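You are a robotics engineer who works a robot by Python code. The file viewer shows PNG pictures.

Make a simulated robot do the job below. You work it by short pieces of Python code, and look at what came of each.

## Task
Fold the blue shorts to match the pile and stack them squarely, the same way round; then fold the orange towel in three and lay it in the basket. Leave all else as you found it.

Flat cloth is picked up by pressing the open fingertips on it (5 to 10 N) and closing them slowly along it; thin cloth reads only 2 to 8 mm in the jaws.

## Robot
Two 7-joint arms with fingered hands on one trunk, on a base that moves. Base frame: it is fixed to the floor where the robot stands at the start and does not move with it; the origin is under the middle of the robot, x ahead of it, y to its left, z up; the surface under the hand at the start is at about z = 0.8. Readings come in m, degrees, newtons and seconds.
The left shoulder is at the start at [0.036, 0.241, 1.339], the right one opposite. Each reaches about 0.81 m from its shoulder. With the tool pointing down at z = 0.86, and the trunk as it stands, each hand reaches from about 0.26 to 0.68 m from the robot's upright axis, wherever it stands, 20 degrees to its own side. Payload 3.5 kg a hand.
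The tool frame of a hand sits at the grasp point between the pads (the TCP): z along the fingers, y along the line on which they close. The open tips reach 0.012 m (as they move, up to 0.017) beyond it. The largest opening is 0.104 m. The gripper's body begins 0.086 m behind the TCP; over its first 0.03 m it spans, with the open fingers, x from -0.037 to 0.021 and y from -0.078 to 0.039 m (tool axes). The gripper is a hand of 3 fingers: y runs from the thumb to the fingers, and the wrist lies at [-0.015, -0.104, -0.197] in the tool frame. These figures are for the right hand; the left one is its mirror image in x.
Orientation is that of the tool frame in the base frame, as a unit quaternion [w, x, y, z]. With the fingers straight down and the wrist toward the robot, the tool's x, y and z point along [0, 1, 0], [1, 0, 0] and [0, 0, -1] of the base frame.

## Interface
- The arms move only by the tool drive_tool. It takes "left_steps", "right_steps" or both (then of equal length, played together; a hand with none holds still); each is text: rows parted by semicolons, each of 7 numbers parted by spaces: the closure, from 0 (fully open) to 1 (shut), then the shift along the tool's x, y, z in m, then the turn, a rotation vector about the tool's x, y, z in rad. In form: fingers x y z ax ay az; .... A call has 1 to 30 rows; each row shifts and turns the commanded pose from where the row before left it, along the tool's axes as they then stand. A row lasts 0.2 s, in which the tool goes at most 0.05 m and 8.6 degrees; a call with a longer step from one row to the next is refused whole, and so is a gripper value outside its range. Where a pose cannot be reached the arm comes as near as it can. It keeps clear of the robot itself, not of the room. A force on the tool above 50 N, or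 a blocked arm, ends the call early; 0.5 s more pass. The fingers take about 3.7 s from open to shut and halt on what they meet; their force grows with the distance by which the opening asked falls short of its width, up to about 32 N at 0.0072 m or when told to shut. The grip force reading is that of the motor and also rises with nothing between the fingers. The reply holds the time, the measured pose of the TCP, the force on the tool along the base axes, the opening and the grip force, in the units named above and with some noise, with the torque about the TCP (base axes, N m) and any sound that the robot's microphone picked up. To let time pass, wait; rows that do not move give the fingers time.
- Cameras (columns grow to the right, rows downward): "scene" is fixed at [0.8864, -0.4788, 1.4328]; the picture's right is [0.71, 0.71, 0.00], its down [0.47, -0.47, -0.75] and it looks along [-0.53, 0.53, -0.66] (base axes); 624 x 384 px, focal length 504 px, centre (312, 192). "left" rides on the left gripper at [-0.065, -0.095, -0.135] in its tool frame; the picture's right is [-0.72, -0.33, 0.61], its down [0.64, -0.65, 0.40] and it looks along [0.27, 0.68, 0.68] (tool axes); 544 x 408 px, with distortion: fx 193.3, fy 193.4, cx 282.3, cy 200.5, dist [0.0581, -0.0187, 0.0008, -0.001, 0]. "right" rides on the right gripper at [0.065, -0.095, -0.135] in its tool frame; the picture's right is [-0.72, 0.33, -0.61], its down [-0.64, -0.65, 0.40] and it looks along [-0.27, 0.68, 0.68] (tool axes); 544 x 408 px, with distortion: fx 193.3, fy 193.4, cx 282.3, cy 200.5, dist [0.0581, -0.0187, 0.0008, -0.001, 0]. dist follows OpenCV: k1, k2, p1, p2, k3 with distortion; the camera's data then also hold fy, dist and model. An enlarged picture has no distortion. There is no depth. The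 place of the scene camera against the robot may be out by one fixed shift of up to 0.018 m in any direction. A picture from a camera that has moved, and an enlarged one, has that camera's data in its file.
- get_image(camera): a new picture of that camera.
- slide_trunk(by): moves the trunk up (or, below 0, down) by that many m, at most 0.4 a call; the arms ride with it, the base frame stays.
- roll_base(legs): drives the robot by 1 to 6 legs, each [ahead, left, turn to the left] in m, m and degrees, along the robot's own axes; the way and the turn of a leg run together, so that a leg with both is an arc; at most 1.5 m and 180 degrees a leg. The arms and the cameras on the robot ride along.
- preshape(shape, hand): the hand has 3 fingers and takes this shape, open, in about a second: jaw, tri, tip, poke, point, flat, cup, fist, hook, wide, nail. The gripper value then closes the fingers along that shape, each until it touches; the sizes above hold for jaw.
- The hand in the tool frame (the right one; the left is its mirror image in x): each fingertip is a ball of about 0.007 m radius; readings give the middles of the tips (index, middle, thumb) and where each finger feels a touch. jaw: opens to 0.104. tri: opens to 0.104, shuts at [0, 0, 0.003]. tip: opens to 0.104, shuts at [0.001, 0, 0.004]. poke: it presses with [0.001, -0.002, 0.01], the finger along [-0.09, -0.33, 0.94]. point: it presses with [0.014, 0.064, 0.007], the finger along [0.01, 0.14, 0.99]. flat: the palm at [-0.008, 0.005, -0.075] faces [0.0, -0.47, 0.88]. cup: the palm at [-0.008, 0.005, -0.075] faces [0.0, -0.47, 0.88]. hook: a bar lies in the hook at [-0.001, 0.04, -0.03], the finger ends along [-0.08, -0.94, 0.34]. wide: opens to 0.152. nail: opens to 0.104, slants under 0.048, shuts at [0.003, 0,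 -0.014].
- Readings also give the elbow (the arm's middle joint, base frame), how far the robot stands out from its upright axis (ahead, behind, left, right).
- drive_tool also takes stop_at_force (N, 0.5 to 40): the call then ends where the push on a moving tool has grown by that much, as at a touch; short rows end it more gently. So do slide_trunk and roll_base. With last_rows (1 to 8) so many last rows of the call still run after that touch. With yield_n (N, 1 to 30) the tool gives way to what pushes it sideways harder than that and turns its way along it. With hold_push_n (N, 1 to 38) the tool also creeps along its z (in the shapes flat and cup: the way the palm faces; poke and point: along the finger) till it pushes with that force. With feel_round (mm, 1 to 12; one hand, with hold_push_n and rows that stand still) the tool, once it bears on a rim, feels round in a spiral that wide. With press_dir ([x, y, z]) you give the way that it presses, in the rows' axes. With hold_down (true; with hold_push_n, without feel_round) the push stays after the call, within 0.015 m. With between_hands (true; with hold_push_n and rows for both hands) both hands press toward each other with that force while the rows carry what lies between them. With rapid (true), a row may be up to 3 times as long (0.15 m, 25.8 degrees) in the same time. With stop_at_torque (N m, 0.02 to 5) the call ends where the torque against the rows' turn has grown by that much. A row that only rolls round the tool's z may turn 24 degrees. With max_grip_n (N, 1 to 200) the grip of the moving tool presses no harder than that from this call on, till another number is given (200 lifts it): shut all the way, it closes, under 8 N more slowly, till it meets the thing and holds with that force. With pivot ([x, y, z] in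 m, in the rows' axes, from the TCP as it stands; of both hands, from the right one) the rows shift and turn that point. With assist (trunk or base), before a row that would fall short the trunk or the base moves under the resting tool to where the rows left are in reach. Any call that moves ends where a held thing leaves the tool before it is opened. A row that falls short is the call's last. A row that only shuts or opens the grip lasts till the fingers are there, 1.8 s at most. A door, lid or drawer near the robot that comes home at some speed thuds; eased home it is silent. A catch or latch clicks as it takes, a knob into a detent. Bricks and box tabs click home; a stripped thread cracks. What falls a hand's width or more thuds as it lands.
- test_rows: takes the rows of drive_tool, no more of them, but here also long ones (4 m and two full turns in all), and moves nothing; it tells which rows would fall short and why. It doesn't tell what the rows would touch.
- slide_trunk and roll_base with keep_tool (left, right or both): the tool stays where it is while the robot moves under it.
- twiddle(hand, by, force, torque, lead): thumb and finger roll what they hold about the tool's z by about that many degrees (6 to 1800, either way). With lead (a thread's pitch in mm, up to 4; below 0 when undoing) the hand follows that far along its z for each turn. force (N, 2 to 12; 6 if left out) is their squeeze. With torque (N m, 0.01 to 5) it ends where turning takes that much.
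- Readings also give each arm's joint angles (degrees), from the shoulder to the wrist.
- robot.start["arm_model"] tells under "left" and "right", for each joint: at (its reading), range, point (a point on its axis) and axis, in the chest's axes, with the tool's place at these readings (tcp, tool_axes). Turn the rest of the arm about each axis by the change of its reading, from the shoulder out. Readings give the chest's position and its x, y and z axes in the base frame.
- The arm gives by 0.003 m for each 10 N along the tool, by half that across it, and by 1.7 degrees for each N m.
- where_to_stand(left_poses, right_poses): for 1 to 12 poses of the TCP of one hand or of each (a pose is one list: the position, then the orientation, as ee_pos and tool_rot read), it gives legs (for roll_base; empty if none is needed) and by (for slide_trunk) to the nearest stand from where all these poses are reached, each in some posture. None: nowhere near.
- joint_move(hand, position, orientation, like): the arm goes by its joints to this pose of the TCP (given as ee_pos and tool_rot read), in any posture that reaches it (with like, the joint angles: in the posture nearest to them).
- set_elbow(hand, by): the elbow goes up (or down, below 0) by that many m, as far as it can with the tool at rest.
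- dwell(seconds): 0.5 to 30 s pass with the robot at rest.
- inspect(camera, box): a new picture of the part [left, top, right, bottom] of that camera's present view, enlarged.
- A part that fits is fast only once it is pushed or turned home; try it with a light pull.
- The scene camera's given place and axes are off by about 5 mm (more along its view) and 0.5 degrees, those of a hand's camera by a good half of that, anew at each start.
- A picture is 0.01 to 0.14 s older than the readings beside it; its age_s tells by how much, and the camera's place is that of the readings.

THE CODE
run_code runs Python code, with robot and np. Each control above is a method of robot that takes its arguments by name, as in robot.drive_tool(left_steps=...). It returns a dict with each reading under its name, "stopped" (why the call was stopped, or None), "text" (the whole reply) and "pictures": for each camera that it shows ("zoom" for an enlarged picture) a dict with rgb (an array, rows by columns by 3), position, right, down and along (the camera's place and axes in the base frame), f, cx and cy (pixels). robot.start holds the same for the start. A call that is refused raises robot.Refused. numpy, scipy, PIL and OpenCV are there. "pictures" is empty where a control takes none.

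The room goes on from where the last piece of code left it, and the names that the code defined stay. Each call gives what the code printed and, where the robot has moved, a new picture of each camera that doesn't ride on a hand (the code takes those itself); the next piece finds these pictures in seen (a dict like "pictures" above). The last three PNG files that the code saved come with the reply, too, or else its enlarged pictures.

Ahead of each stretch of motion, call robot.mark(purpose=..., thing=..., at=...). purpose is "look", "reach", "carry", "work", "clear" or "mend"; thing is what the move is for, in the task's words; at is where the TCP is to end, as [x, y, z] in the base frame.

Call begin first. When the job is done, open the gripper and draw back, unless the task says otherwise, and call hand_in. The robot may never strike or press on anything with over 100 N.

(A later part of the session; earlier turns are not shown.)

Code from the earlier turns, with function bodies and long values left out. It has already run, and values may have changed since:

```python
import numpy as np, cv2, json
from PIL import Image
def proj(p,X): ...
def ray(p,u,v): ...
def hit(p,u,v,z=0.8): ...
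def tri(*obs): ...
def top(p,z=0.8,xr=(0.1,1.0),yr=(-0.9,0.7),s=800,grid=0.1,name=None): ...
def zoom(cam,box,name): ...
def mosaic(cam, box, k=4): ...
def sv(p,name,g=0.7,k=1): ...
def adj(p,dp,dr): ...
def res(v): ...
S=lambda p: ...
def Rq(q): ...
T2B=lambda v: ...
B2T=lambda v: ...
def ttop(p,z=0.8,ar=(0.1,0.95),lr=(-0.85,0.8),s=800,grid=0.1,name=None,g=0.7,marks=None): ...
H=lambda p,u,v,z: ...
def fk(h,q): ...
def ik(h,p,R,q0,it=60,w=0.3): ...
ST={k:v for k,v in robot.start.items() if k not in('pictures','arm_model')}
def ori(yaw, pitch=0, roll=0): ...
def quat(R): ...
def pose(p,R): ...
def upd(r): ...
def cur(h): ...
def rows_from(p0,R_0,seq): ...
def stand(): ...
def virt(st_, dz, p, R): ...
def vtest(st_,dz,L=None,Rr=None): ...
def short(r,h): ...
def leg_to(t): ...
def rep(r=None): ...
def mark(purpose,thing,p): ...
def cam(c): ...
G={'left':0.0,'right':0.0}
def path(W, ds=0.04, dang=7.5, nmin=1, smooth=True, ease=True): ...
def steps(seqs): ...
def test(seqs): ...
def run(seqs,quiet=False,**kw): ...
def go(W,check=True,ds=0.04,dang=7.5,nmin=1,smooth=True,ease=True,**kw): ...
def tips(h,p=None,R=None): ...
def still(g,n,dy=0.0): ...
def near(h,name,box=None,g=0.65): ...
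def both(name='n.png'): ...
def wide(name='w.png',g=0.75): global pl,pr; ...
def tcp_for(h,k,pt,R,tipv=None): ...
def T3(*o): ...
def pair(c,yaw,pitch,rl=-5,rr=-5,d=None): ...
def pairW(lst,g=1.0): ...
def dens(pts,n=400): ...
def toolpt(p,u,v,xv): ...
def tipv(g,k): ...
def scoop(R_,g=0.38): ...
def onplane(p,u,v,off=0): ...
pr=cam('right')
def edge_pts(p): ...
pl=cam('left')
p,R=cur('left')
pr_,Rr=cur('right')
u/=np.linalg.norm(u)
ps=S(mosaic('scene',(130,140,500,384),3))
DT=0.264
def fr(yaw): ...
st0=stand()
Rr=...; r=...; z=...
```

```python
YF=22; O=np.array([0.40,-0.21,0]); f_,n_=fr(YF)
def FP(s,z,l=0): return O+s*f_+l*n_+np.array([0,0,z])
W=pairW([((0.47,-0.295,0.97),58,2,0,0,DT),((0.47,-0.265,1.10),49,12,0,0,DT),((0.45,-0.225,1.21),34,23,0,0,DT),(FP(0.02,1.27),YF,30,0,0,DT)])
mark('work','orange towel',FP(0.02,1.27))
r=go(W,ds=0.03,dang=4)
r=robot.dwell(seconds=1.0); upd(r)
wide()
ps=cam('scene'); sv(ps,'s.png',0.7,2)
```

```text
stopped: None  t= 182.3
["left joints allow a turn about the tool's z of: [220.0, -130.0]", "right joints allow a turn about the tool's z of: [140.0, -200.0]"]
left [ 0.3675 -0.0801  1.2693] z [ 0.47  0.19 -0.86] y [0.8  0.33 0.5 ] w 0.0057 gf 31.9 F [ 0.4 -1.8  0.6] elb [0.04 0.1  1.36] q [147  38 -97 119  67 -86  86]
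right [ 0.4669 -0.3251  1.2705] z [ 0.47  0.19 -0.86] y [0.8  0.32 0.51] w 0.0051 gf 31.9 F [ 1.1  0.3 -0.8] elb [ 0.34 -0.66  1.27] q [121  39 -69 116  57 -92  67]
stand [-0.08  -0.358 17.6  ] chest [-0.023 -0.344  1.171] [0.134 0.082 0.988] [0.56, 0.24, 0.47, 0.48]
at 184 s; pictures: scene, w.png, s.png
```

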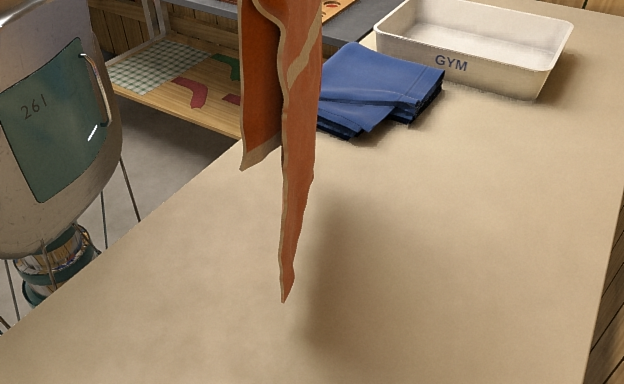

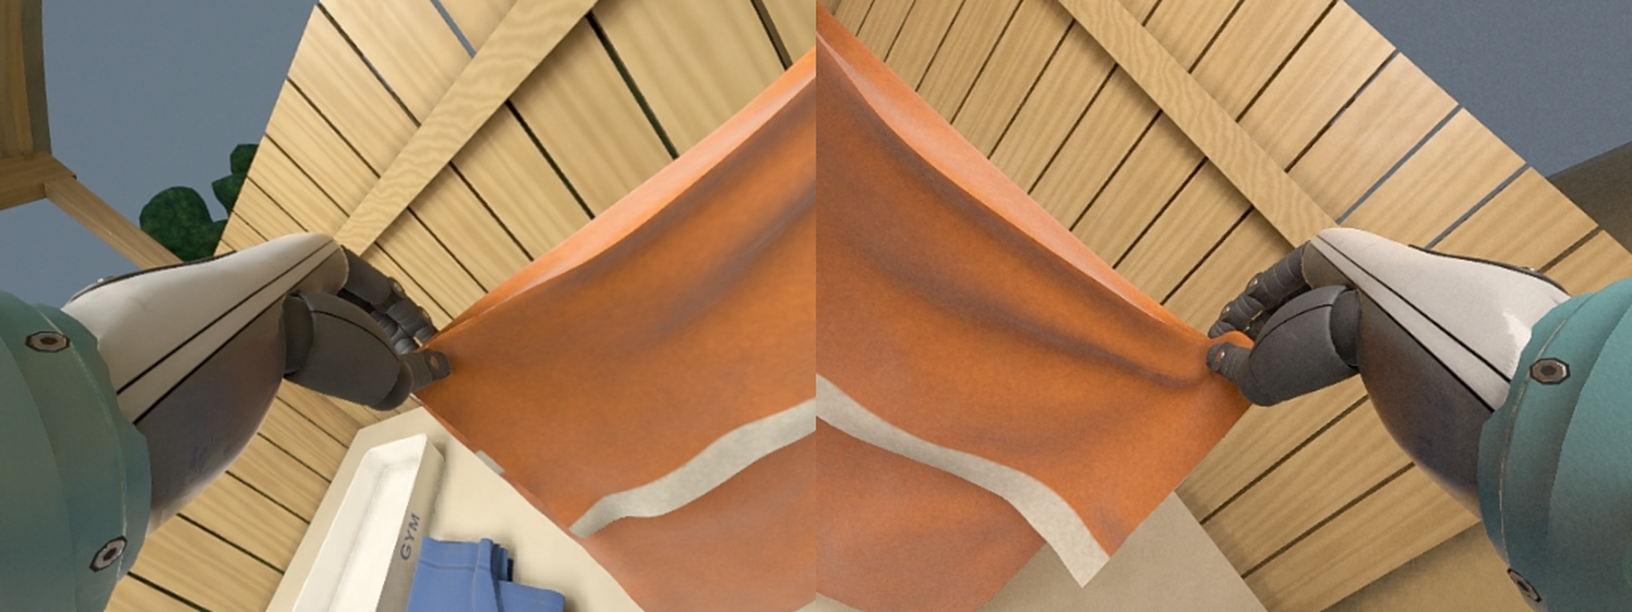

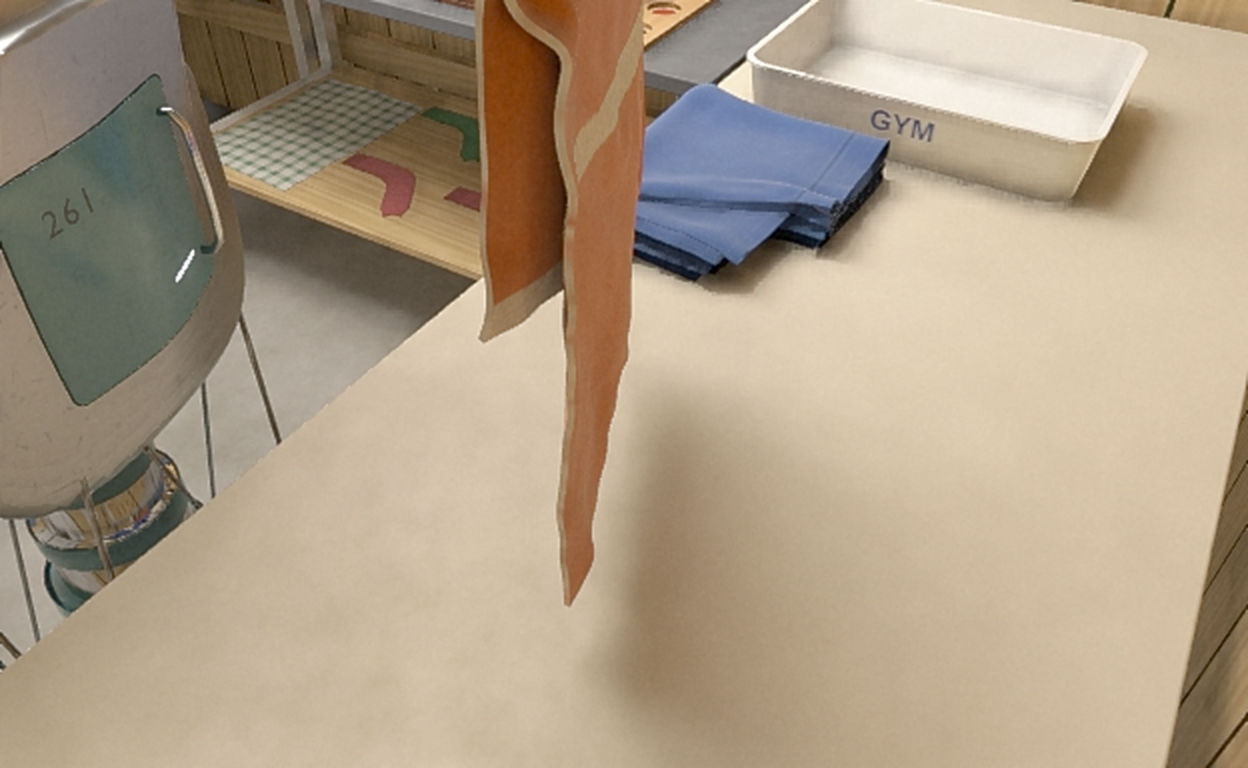

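```python
def onl(p,u,v,l):
    a=H(p,u,v,0.8); b=H(p,u,v,1.0)
    la=(a-O)@n_; lb=(b-O)@n_; t=(l-la)/(lb-la); q=a+t*(b-a)
    return np.array([(q-O)@f_,l,q[2]])
def fc(q): q=np.array(q); return np.array([(q-O)@f_,(q-O)@n_,q[2]])
print('B right',onl(ps,284.5,302.5,-0.165).round(3),'B left',onl(ps,313,181,0.165).round(3),'A right',onl(ps,240.5,170,-0.165).round(3))
print('A right tri',fc(T3((ps,240.5,170),(pr,(1085-816)/1.5,586/1.5))[0] if isinstance(T3((ps,240.5,170),(pr,(1085-816)/1.5,586/1.5)),tuple) else T3((ps,240.5,170),(pr,(1085-816)/1.5,586/1.5))).round(3))
print('A left',onl(pl,575/1.5,537/1.5,0.165).round(3))
print(fc(cur('left')[0]).round(3),fc(cur('right')[0]).round(3))
```

```text
B right [ 0.031 -0.165  0.864] B left [0.017 0.165 0.802] A right [-0.009 -0.165  1.089]
[ 0.4558 -0.3702  1.0924] [array([-0.8,  0.3]), array([ 0.1, -1.2])]
[ 0.4558 -0.3702  1.0924] [array([-0.8,  0.3]), array([ 0.1, -1.2])]
A right tri [-0.008 -0.169  1.092]
A left [0.025 0.165 1.072]
[0.019 0.133 1.269] [ 0.019 -0.132  1.27 ]
at 184 s; pictures: none, as the robot has not moved
```

```python
z=robot.inspect(camera='left',box=[240,190,340,265])['pictures']['zoom']; a=(255*(z['rgb']/255.)**0.7).astype(np.uint8)
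z=robot.inspect(camera='right',box=[224,190,324,265])['pictures']['zoom']; b=(255*(z['rgb']/255.)**0.7).astype(np.uint8)
Image.fromarray(np.hstack([a,b])).resize((1632,612),Image.LANCZOS).save('z.png')
pm=S(mosaic('scene',(200,0,400,330),4)); sv(pm,'s.png',0.7,1)
z=robot.inspect(camera='left',box=[260,230,500,408])['pictures']['zoom']; a=(255*(z['rgb']/255.)**0.7).astype(np.uint8); zl=z
z=robot.inspect(camera='right',box=[40,230,280,408])['pictures']['zoom']; b=(255*(z['rgb']/255.)**0.7).astype(np.uint8); zr=z
Image.fromarray(np.hstack([a,b])).save('z2.png')
print(ST['left_fingertips'],ST['right_fingertips'])
```

```text
[[-0.0058, 0.0124, 0.004], [0.0104, 0.0112, 0.0031], [-0.0021, -0.0051, 0.0011]] [[0.008, 0.0145, 0.0044], [-0.0096, 0.0089, 0.0027], [0.003, -0.0024, 0.0001]]
at 185 s; pictures: z.png, s.png, z2.png
```

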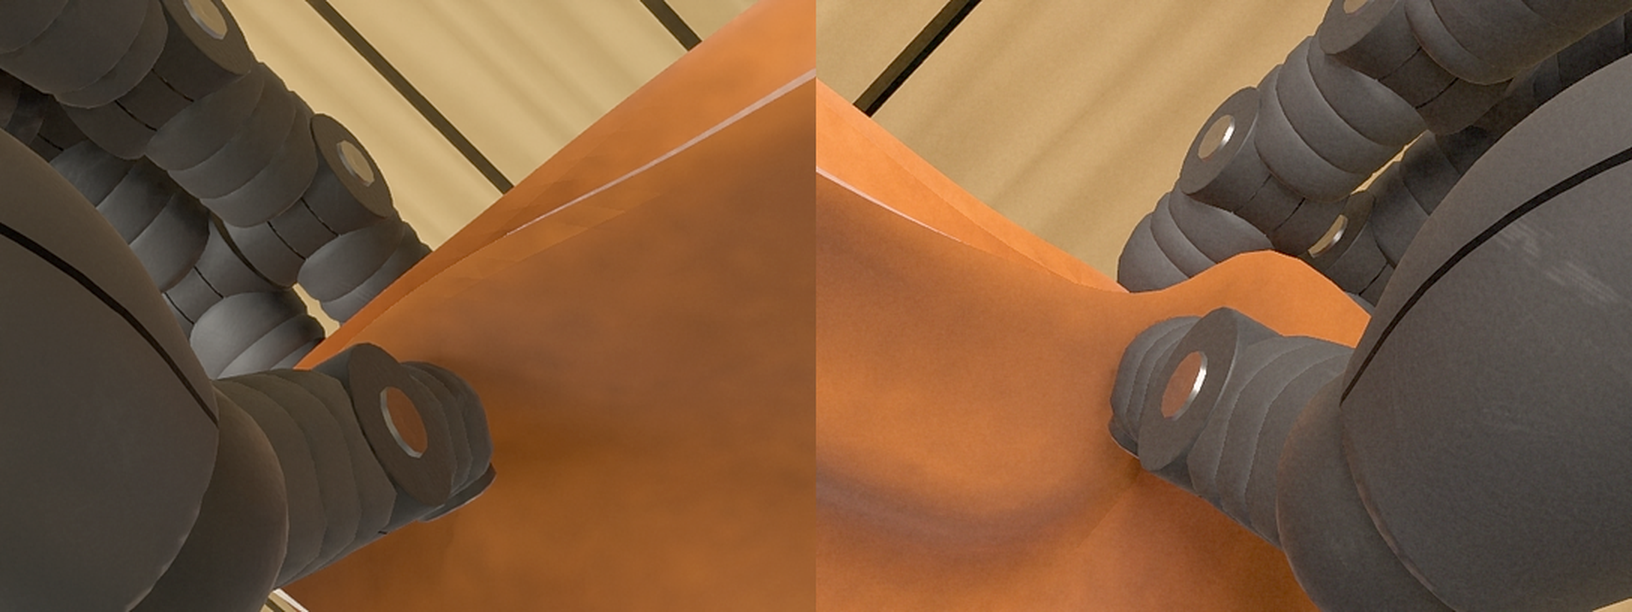

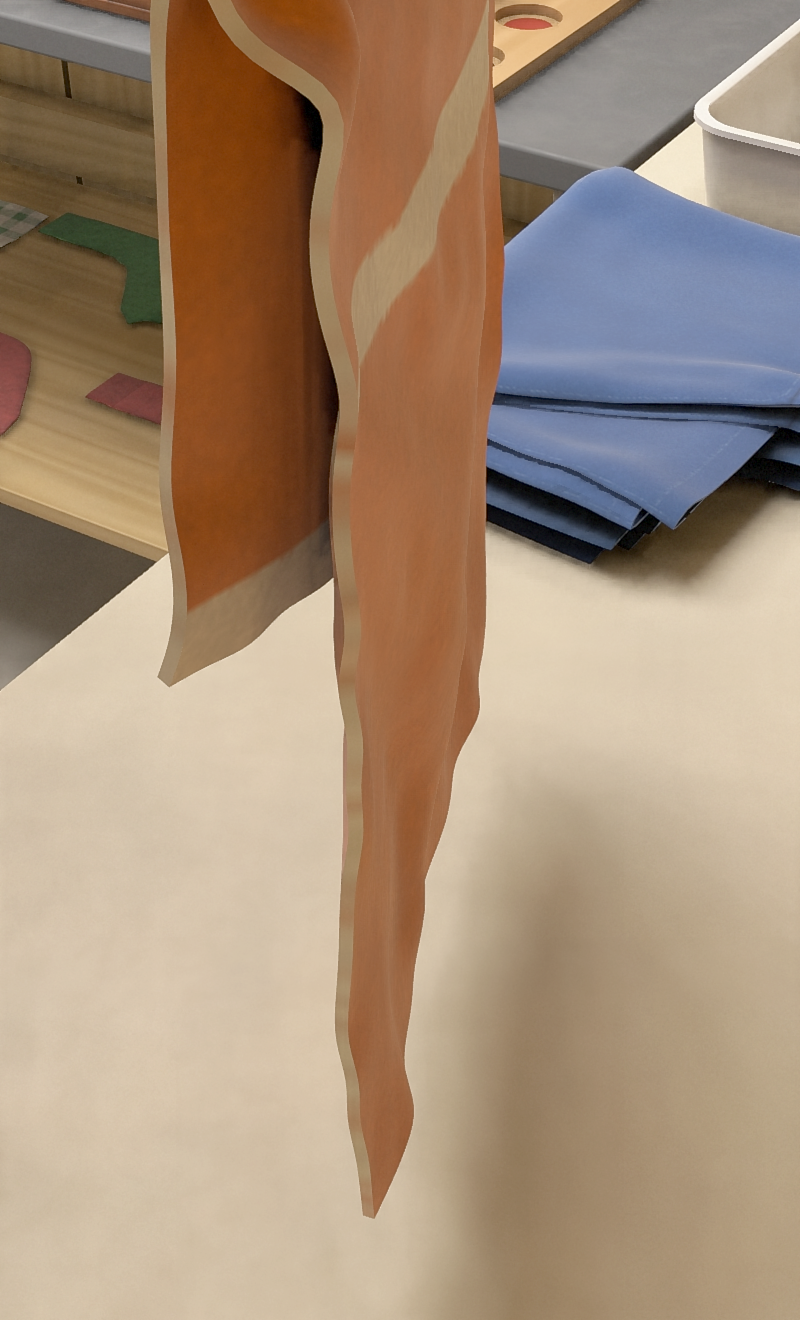

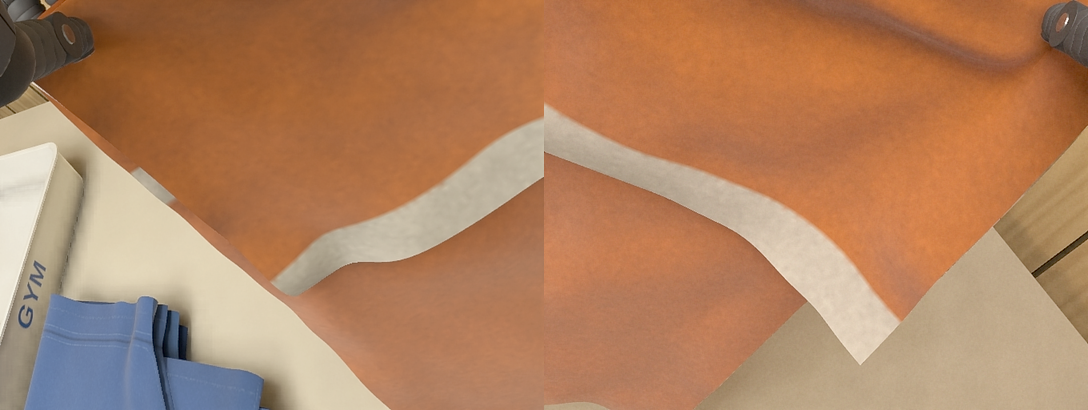

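```python
def ons(p,u,v,s):
    a=H(p,u,v,0.8); b=H(p,u,v,1.0)
    la=(a-O)@f_; lb=(b-O)@f_; t=(s-la)/(lb-la); q=a+t*(b-a)
    return fc(q)
for l in (0.15,0.165): print('B left',onl(pm,480,710,l).round(3), onl(pm,455,770,l).round(3))
print('B right',onl(pm,368,1217,-0.165).round(3))
for s in (0.02,0.03,0.04):
    print(s,'stripe top L',ons(zl,133,170,s).round(3),'stripe bot L',ons(zl,168,203,s).round(3),'A corner L',ons(zl,275,285,s).round(3), ons(zl,295,295,s).round(3))
print('stripe R',onl(pm,352,290,-0.165).round(3),onl(pm,360,365,-0.165).round(3))
print('B bottom mid from right cam',[ons(zr,u,v,0.03).round(3) for u,v in ((5,404),(35,402),(62,408))])
print(fc(B2T(np.array(pl['position']))).round(3), fc(B2T(np.array(pr['position']))).round(3))
```

```text
B left [0.033 0.15  0.825] [0.021 0.15  0.786]
B left [0.031 0.165 0.813] [0.019 0.165 0.773]
B right [ 0.041 -0.165  0.862]
0.02 stripe top L [0.02  0.163 1.194] stripe bot L [0.02  0.164 1.167] A corner L [0.02  0.16  1.087] [0.02  0.157 1.074]
0.03 stripe top L [0.03  0.169 1.184] stripe bot L [0.03  0.171 1.156] A corner L [0.03  0.166 1.07 ] [0.03  0.163 1.056]
0.04 stripe top L [0.04  0.175 1.174] stripe bot L [0.04  0.177 1.145] A corner L [0.04  0.173 1.054] [0.04  0.169 1.039]
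stripe R [ 0.046 -0.165  1.209] [ 0.048 -0.165  1.19 ]
B bottom mid from right cam [array([ 0.03 , -0.087,  0.856]), array([ 0.03 , -0.099,  0.869]), array([ 0.03 , -0.113,  0.873])]
[-0.131  0.068  1.338] [-0.13  -0.069  1.339]
at 185 s; pictures: none, as the robot has not moved
```

```python
K=[(0.010,1.235,30),(0.028,1.198,30),(0.12,1.10,31),(0.222,1.003,33)]
W=pairW([(FP(s,z),YF,pt,0,0,DT) for s,z,pt in K])
mark('work','orange towel',FP(*K[-1][:2]))
r=go(W,ds=0.018,dang=4)
wide()
ps=S(mosaic('scene',(150,0,560,384),3)); sv(ps,'s.png',0.7,1)
```

```text
stopped: None  t= 189.6
["left joints allow a turn about the tool's z of: [120.0, -100.0]", "right joints allow a turn about the tool's z of: [90.0, -40.0]"]
left [ 0.5565 -0.0052  1.0035] z [ 0.5   0.2  -0.84] y [0.78 0.31 0.54] w 0.0057 gf 31.6 F [-0.3 -2.   1. ] elb [0.15 0.08 1.21] q [ 110   27 -117   90   22  -58  103]
right [ 0.6543 -0.2491  1.0021] z [ 0.5   0.2  -0.84] y [0.78 0.31 0.54] w 0.0049 gf 31.6 F [ 0.4 -0.4 -0.3] elb [ 0.37 -0.59  1.12] q [ 90  27 -86  82  16 -52  76]
stand [-0.08  -0.358 17.6  ] chest [-0.023 -0.344  1.171] [0.134 0.082 0.988] [0.76, 0.24, 0.43, 0.42]
at 191 s; pictures: scene, w.png, s.png
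```

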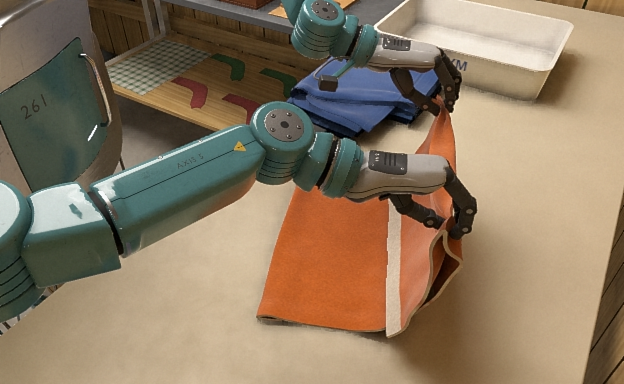

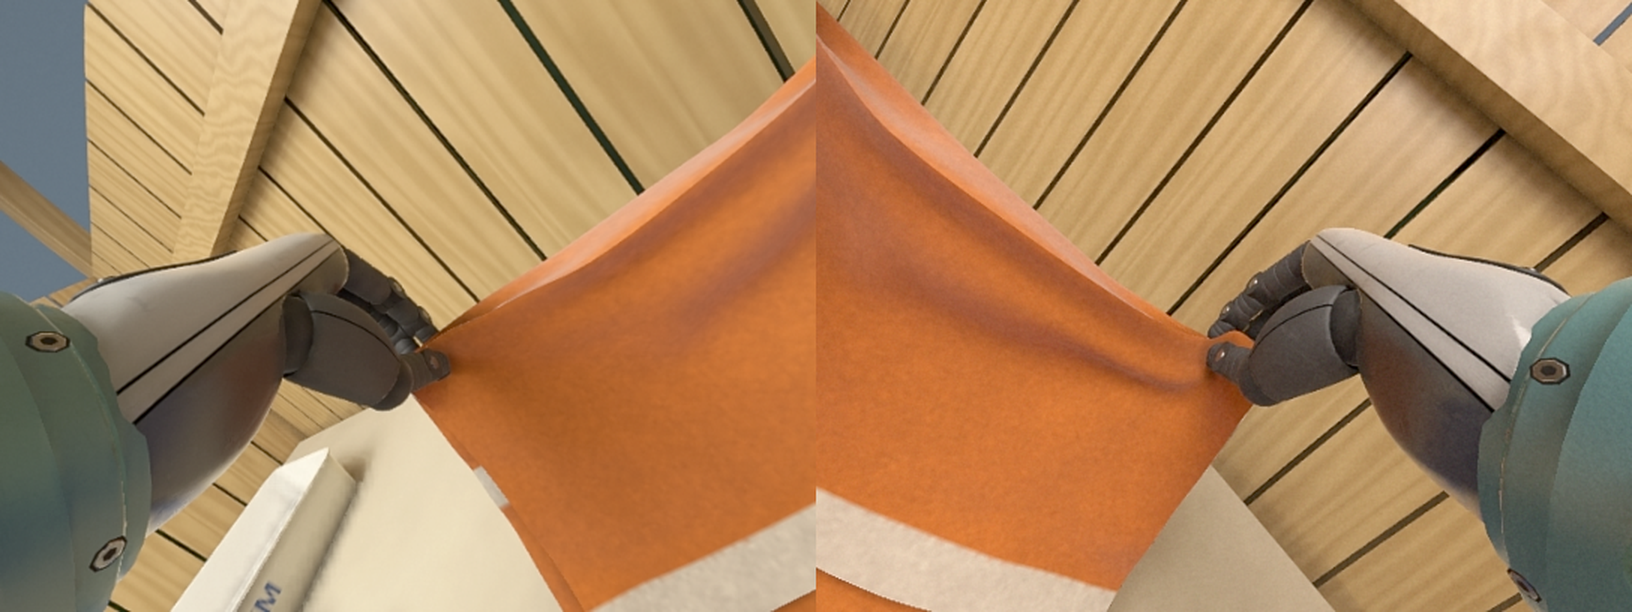

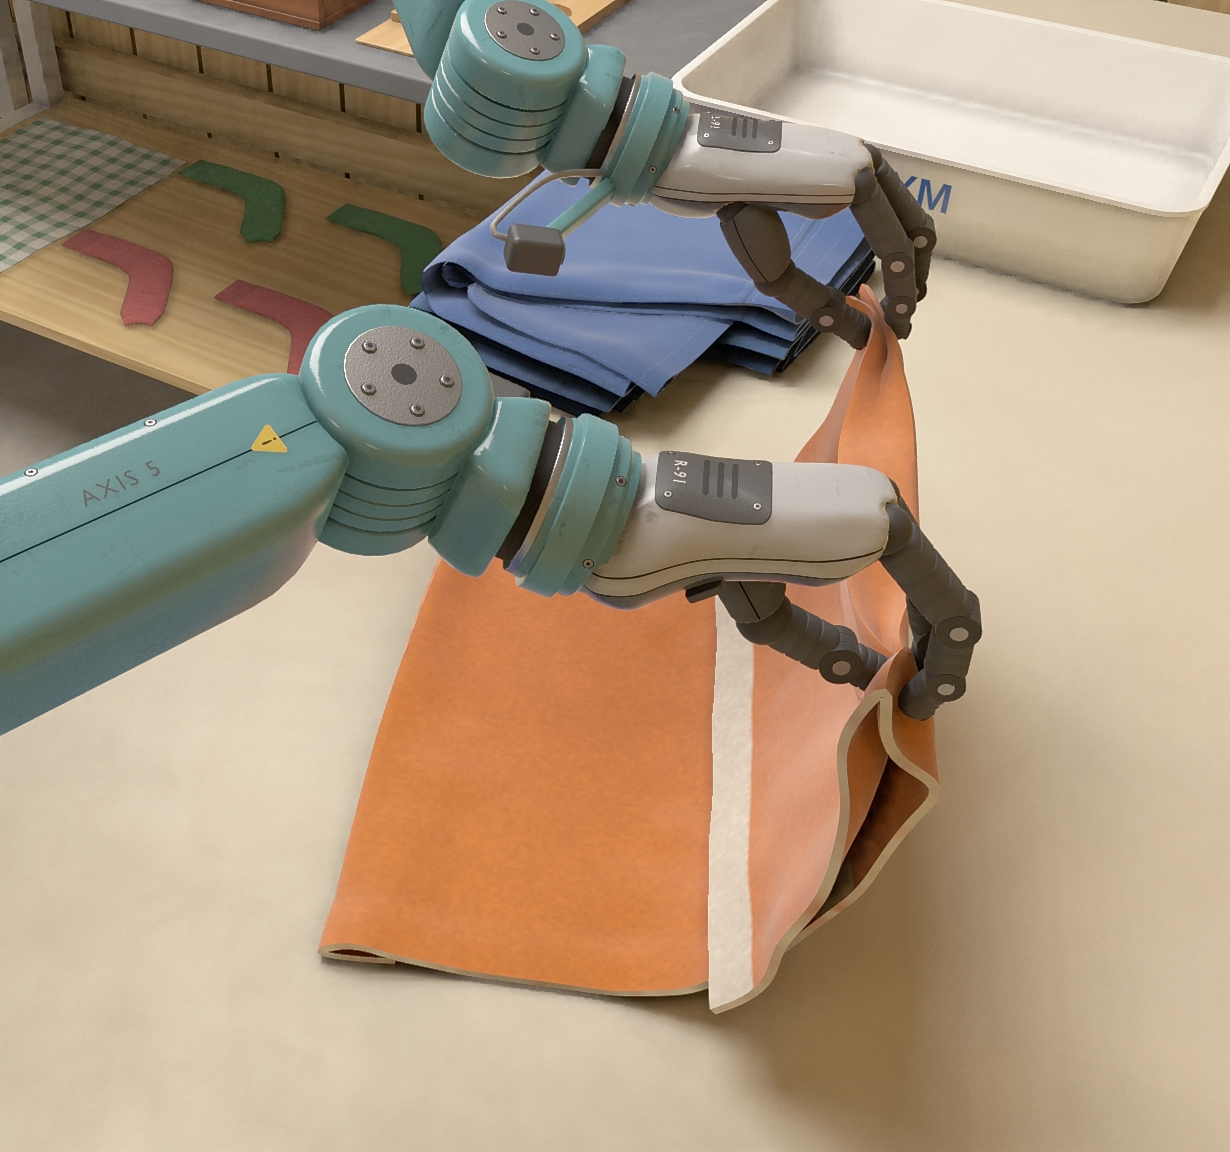

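```python
for nm,(u,v,z) in dict(Bfold_R=(320,950,0.808),Bfold_mid=(380,720,0.808),Bfold_mid2=(440,565,0.808),tuck_end=(395,962,0.802),edge=(560,990,0.803),edge2=(690,992,0.81)).items(): print(nm,fc(H(ps,u,v,z)).round(3))
print('A corner',onl(ps,712,1012,-0.168).round(3),onl(ps,752,995,-0.168).round(3),onl(ps,795,945,-0.168).round(3))
z=robot.inspect(camera='scene',box=[245,270,345,345])['pictures']['zoom']; sv(z,'z.png',0.7,1.6)
```

```text
Bfold_R [-0.014 -0.156  0.808]
Bfold_mid [-0.018 -0.003  0.808]
Bfold_mid2 [-0.008  0.132  0.808]
tuck_end [ 0.022 -0.153  0.802]
edge [ 0.103 -0.157  0.803]
edge2 [ 0.164 -0.152  0.81 ]
A corner [ 0.174 -0.168  0.82 ] [ 0.19  -0.168  0.837] [ 0.204 -0.168  0.879]
at 191 s; pictures: z.png
```

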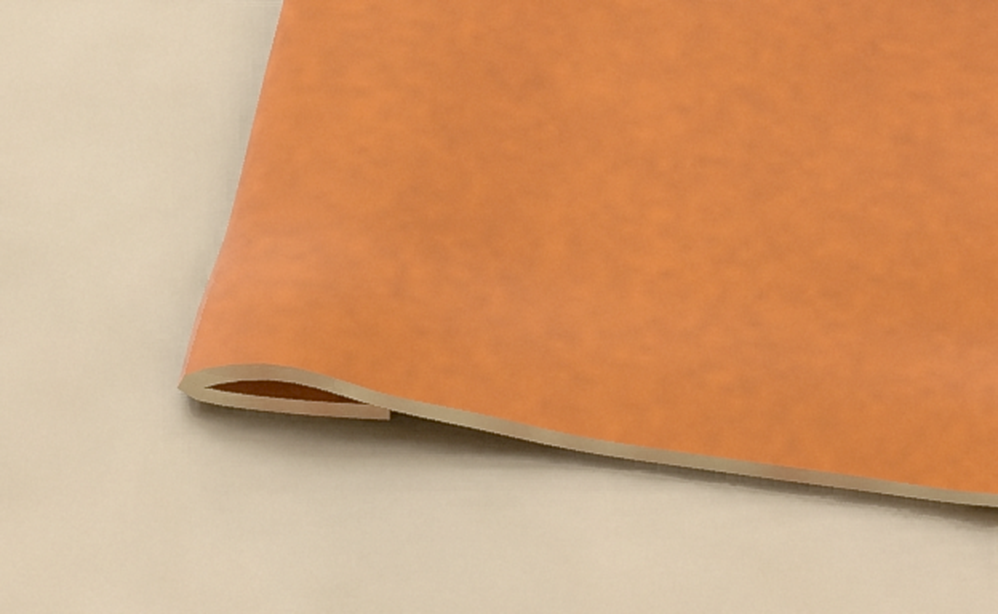

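```python
K=[(0.10,1.11,28),(-0.01,1.205,21),(-0.035,1.243,19),(0.01,1.232,21),(0.105,1.197,26),(0.155,1.155,28)]
W=pairW([(FP(s,z),YF,pt,0,0,DT) for s,z,pt in K])
W2=pairW([(FP(s,z),YF,pt,0,0,DT) for s,z,pt in K+[(0.29,0.99,35),(0.08,0.84,50)]])
print(test(path(W2,0.03)))
mark('mend','orange towel',FP(*K[-1][:2]))
s1=path({h:w[:3] for h,w in W.items()},0.028,4)
print(test(s1))
r=run(s1,quiet=True); print(r['stopped'])
z=S(robot.inspect(camera='scene',box=[150,130,450,384])['pictures']['zoom']); sv(z,'z.png',0.7,1.6)
r=go({h:w[3:] for h,w in W.items()},ds=0.016,dang=4)
ps=S(mosaic('scene',(150,60,500,384),3)); sv(ps,'s.png',0.7,1)
```

```text
every row is in reach
every row is in reach
None
stopped: None  t= 197.4
["left joints allow a turn about the tool's z of: [130.0, -120.0]", "right joints allow a turn about the tool's z of: [110.0, -110.0]"]
left [ 0.4942 -0.0293  1.155 ] z [ 0.44  0.17 -0.88] y [0.82 0.33 0.47] w 0.0043 gf 32.0 F [-0.7 -2.   1. ] elb [0.1  0.1  1.29] q [ 129   34 -108  102   49  -68   86]
right [ 0.5932 -0.2743  1.1542] z [ 0.43  0.17 -0.88] y [0.82 0.33 0.47] w 0.0049 gf 32.3 F [ 0.5  0.1 -0.3] elb [ 0.36 -0.62  1.21] q [106  32 -78  96  41 -71  63]
stand [-0.08  -0.358 17.6  ] chest [-0.023 -0.344  1.17 ] [0.134 0.083 0.988] [0.7, 0.24, 0.45, 0.45]
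at 198 s; pictures: scene, z.png, s.png
```

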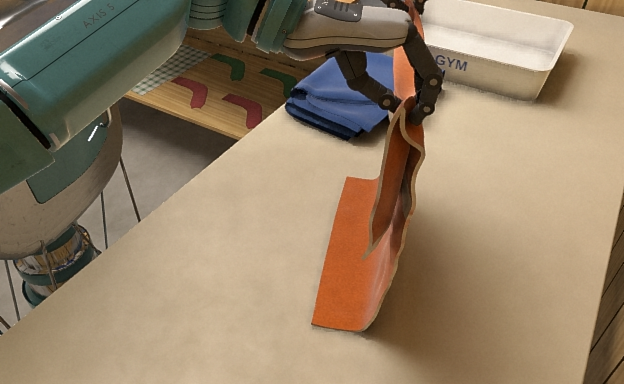

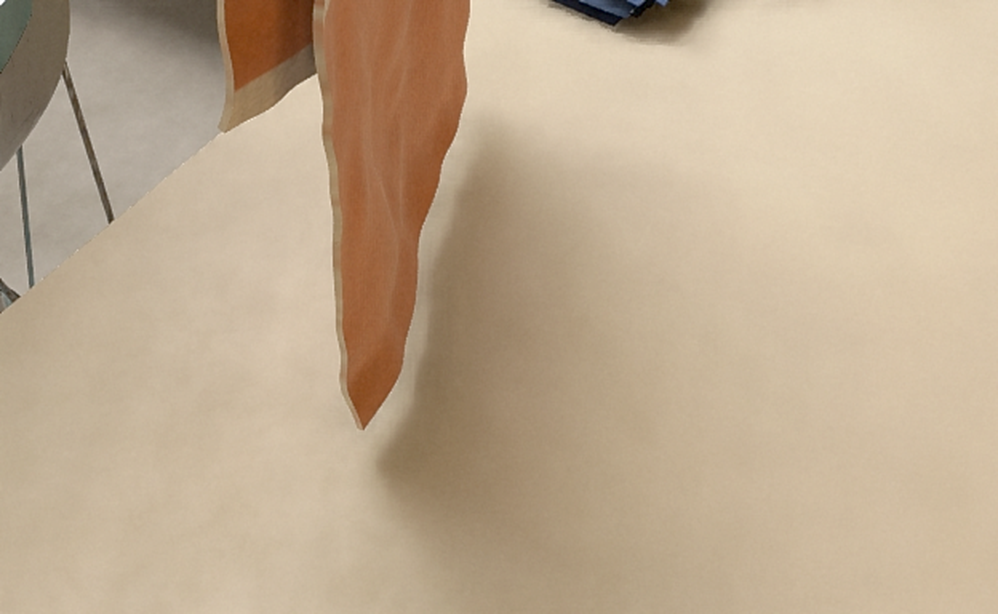

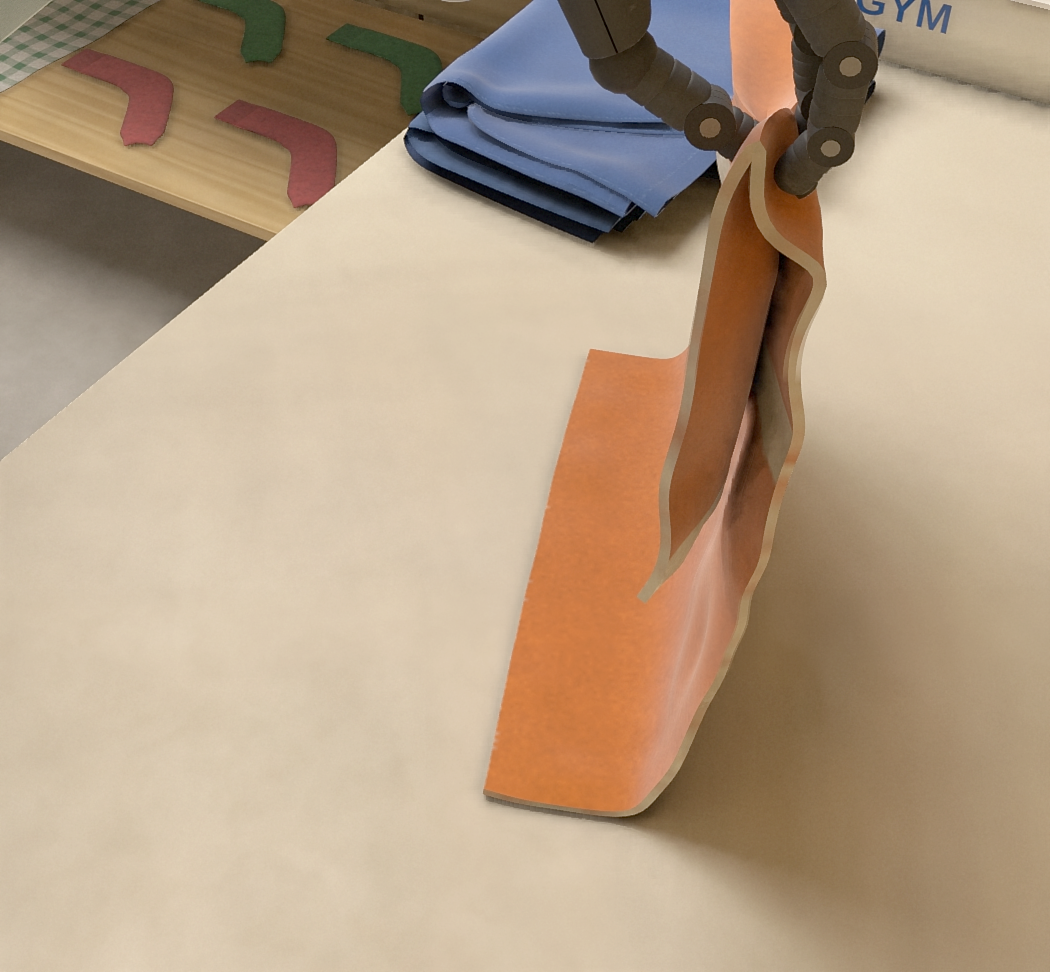

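```python
for nm,(u,v,z) in dict(R=(484,793,0.804),mid=(537,545,0.804),L=(590,349,0.804),Rb=(630,812,0.804),Lb=(670,359,0.805)).items(): print(nm,fc(H(ps,u,v,z)).round(3))
print('A corner',onl(ps,643,600,-0.165).round(3))
z=robot.inspect(camera='left',box=[240,190,340,265])['pictures']['zoom']; a=(255*(z['rgb']/255.)**0.7).astype(np.uint8)
z=robot.inspect(camera='right',box=[224,190,324,265])['pictures']['zoom']; b=(255*(z['rgb']/255.)**0.7).astype(np.uint8)
Image.fromarray(np.hstack([a,b])).resize((1632,612),Image.LANCZOS).save('z.png')
wide()
print(ST['left_fingertips'],ST['right_fingertips'])
```

```text
R [ 0.066 -0.154  0.804]
mid [0.069 0.011 0.804]
L [0.08  0.187 0.804]
Rb [ 0.136 -0.153  0.804]
Lb [0.132 0.184 0.805]
A corner [ 0.132 -0.165  0.969]
[[-0.0056, 0.0115, 0.0038], [0.0114, 0.01, 0.004], [-0.0017, -0.0048, 0.0019]] [[0.0072, 0.0138, 0.0048], [-0.0098, 0.0086, 0.0032], [0.003, -0.0024, 0.0001]]
at 199 s; pictures: z.png, w.png
```

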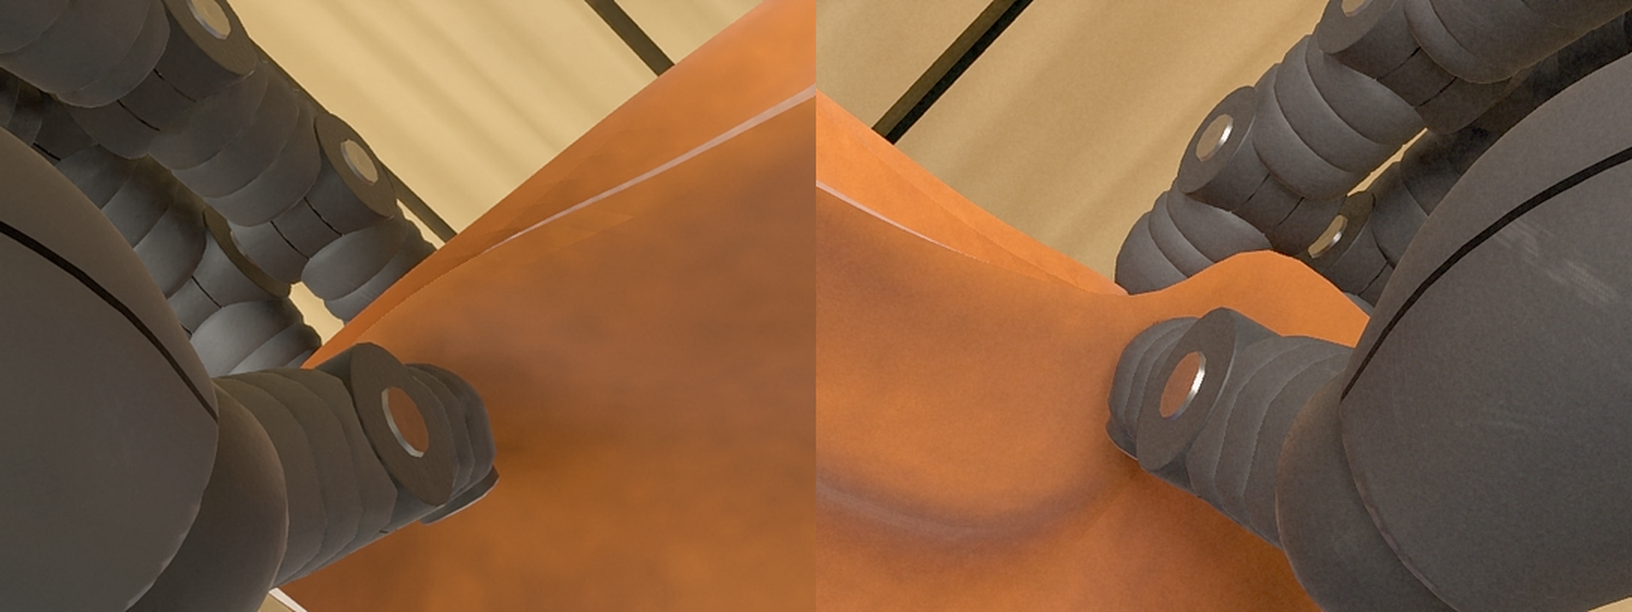

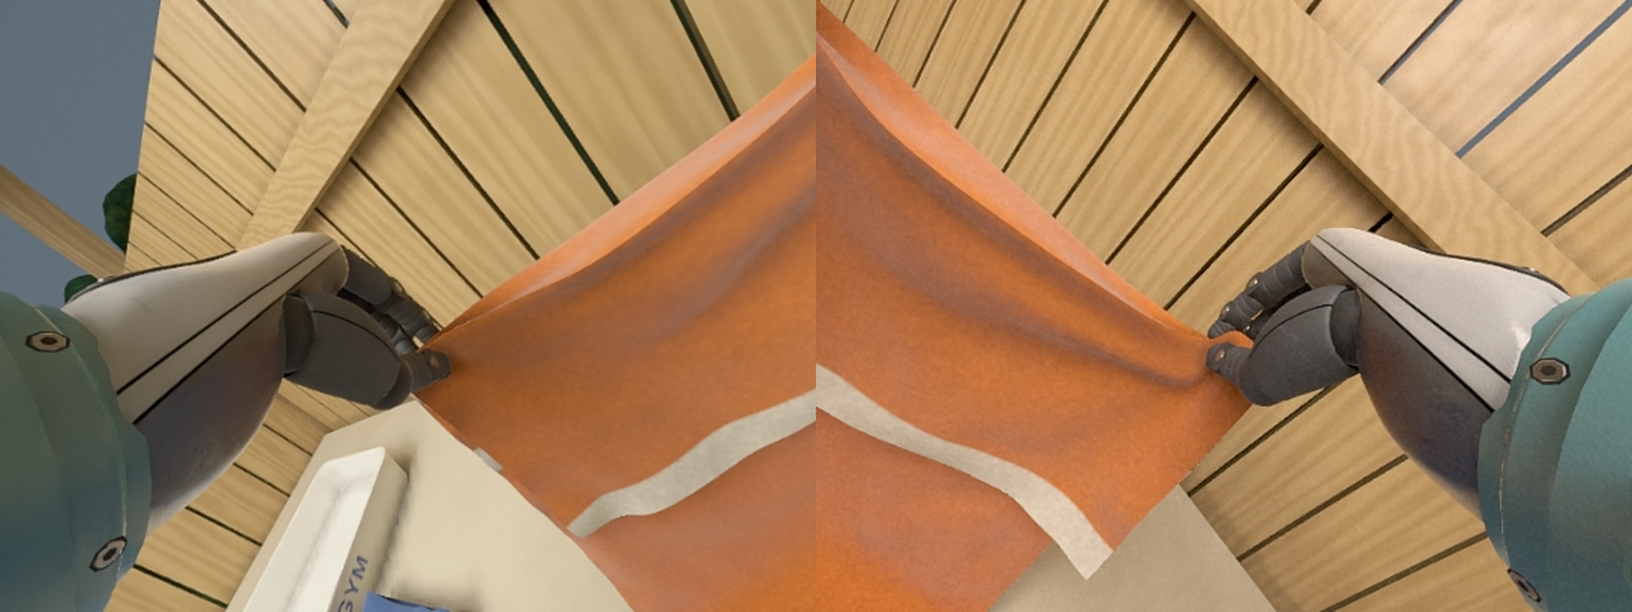

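```python
xe=0.072
K=[(xe+0.17,1.075,30,0.003,22),(xe+0.25,0.997,34,0.006,21.5),(xe+0.19,0.991,35,0.008,21),(xe+0.14,0.973,37,0.009,20.5)]
W=pairW([(FP(s,z,l),y,pt,0,0,DT) for s,z,pt,l,y in K])
mark('work','orange towel',FP(K[-1][0],K[-1][1],K[-1][3]))
r=go(W,ds=0.016,dang=4)
ps=S(mosaic('scene',(250,130,520,384),4)); sv(ps,'s.png',0.7,1)
wide()
```

```text
stopped: None  t= 204.7
["left joints allow a turn about the tool's z of: [140.0, -120.0]", "right joints allow a turn about the tool's z of: [100.0, -120.0]"]
left [0.5471 0.0021 0.9738] z [ 0.56  0.22 -0.8 ] y [0.74 0.28 0.6 ] w 0.0043 gf 32.6 F [-0.5 -2.3  0.8] elb [0.14 0.1  1.17] q [ 102   31 -113   92    8  -60  106]
right [ 0.6402 -0.2461  0.9738] z [ 0.56  0.21 -0.8 ] y [0.75 0.27 0.6 ] w 0.0049 gf 32.0 F [ 0.9  0.5 -0.2] elb [ 0.36 -0.59  1.09] q [ 82  27 -83  85   2 -56  82]
stand [-0.08  -0.358 17.6  ] chest [-0.023 -0.344  1.171] [0.134 0.082 0.988] [0.74, 0.24, 0.45, 0.42]
at 206 s; pictures: scene, s.png, w.png
```

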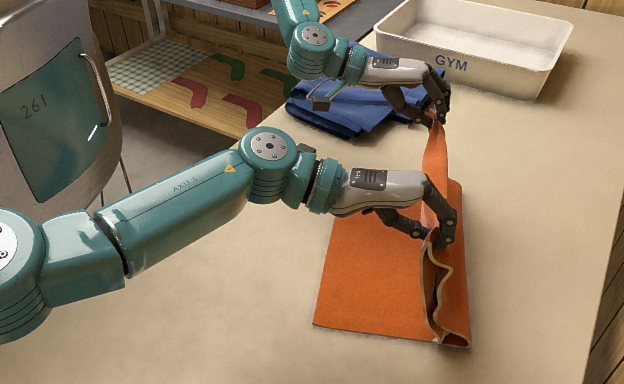

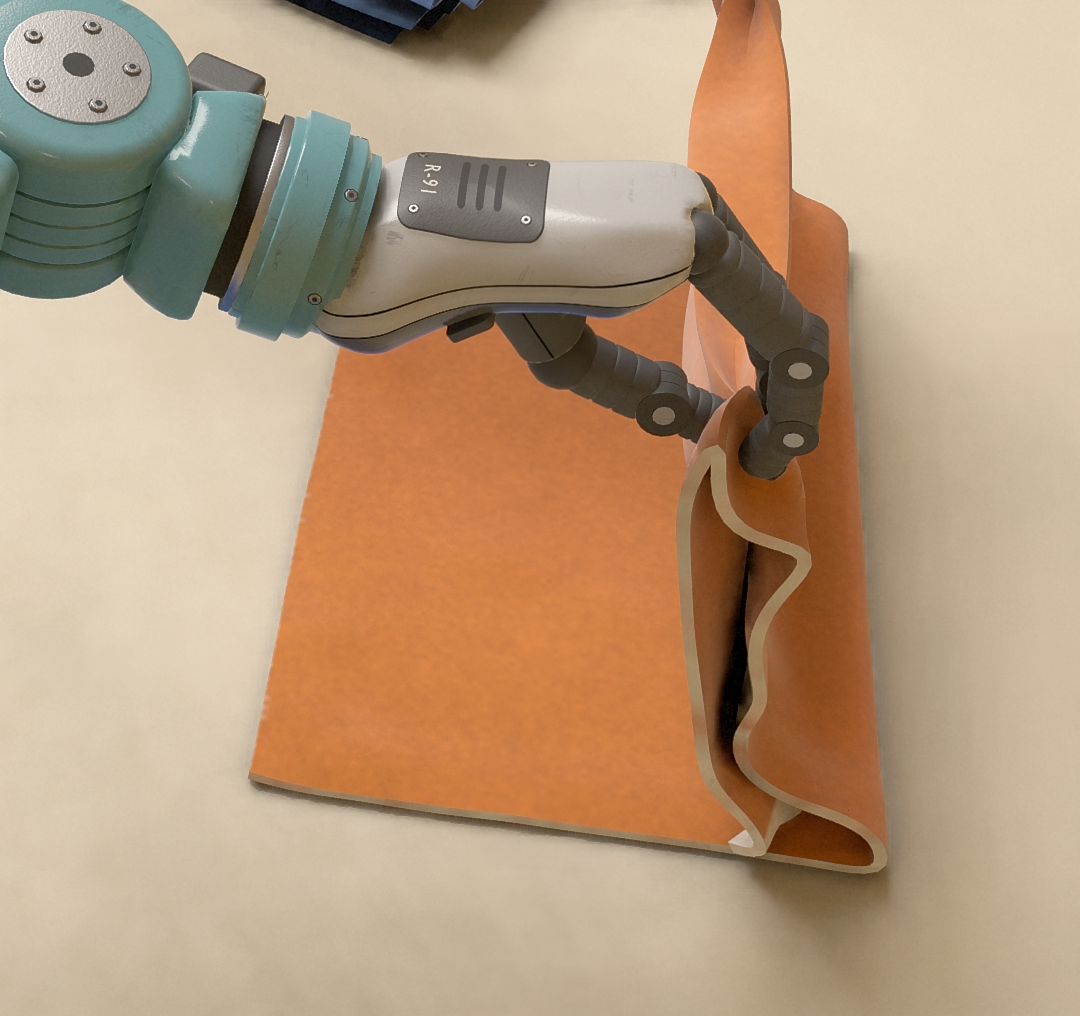

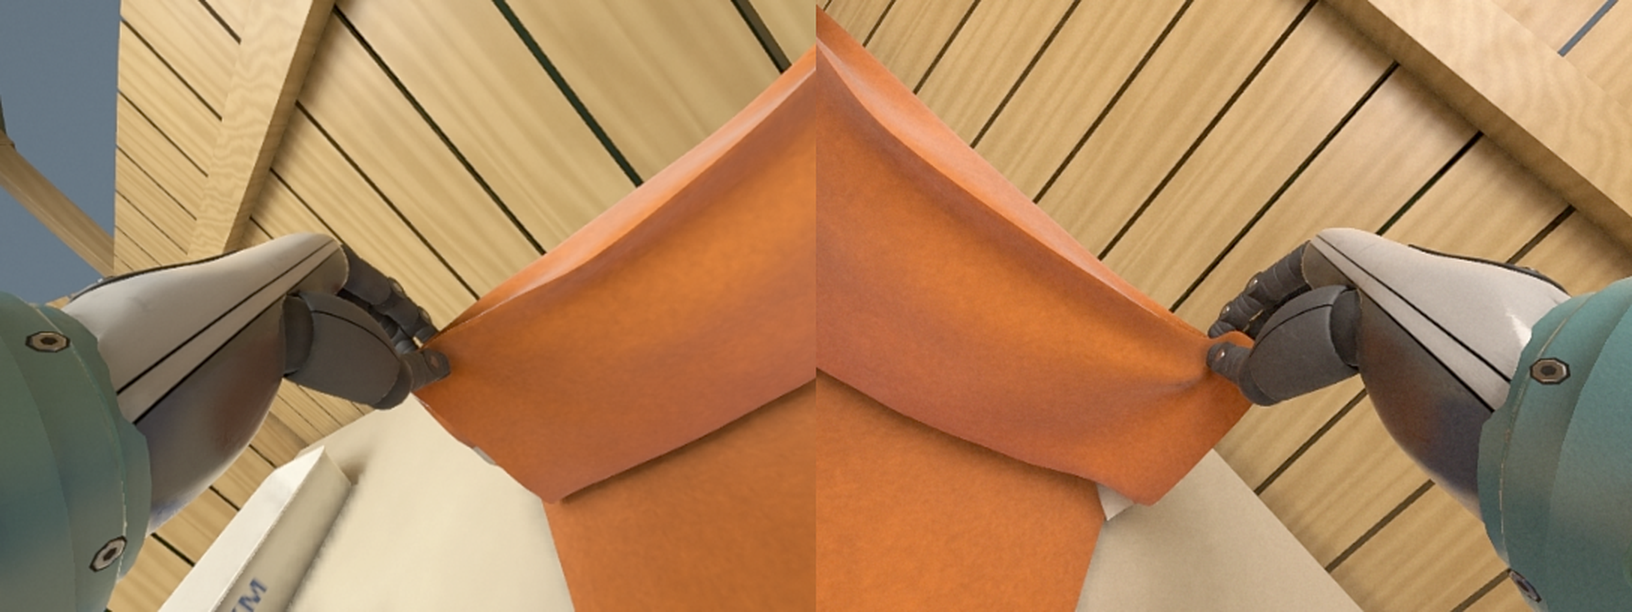

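```python
for nm,(u,v,z) in dict(Bend_R=(250,775,0.804),F2_R=(886,860,0.81),F2_L=(848,235,0.815),F2_mid=(868,550,0.812),Acorner=(730,845,0.808),Ahinge=(762,850,0.81)).items(): print(nm,fc(H(ps,u,v,z)).round(3))
z=S(robot.inspect(camera='scene',box=[410,295,490,360])['pictures']['zoom']); sv(z,'z.png',0.6,1.4)
z=robot.inspect(camera='right',box=[130,280,270,385])['pictures']['zoom']; b=(255*(z['rgb']/255.)**0.6).astype(np.uint8)
z=robot.inspect(camera='left',box=[290,270,430,375])['pictures']['zoom']; a=(255*(z['rgb']/255.)**0.6).astype(np.uint8)
Image.fromarray(np.hstack([a,b])).resize((1632,612),Image.LANCZOS).save('z2.png')
```

```text
Bend_R [ 0.067 -0.152  0.804]
F2_R [ 0.29  -0.155  0.81 ]
F2_L [0.296 0.172 0.815]
F2_mid [ 0.293 -0.017  0.812]
Acorner [ 0.237 -0.157  0.808]
Ahinge [ 0.248 -0.158  0.81 ]
at 206 s; pictures: z.png, z2.png
```

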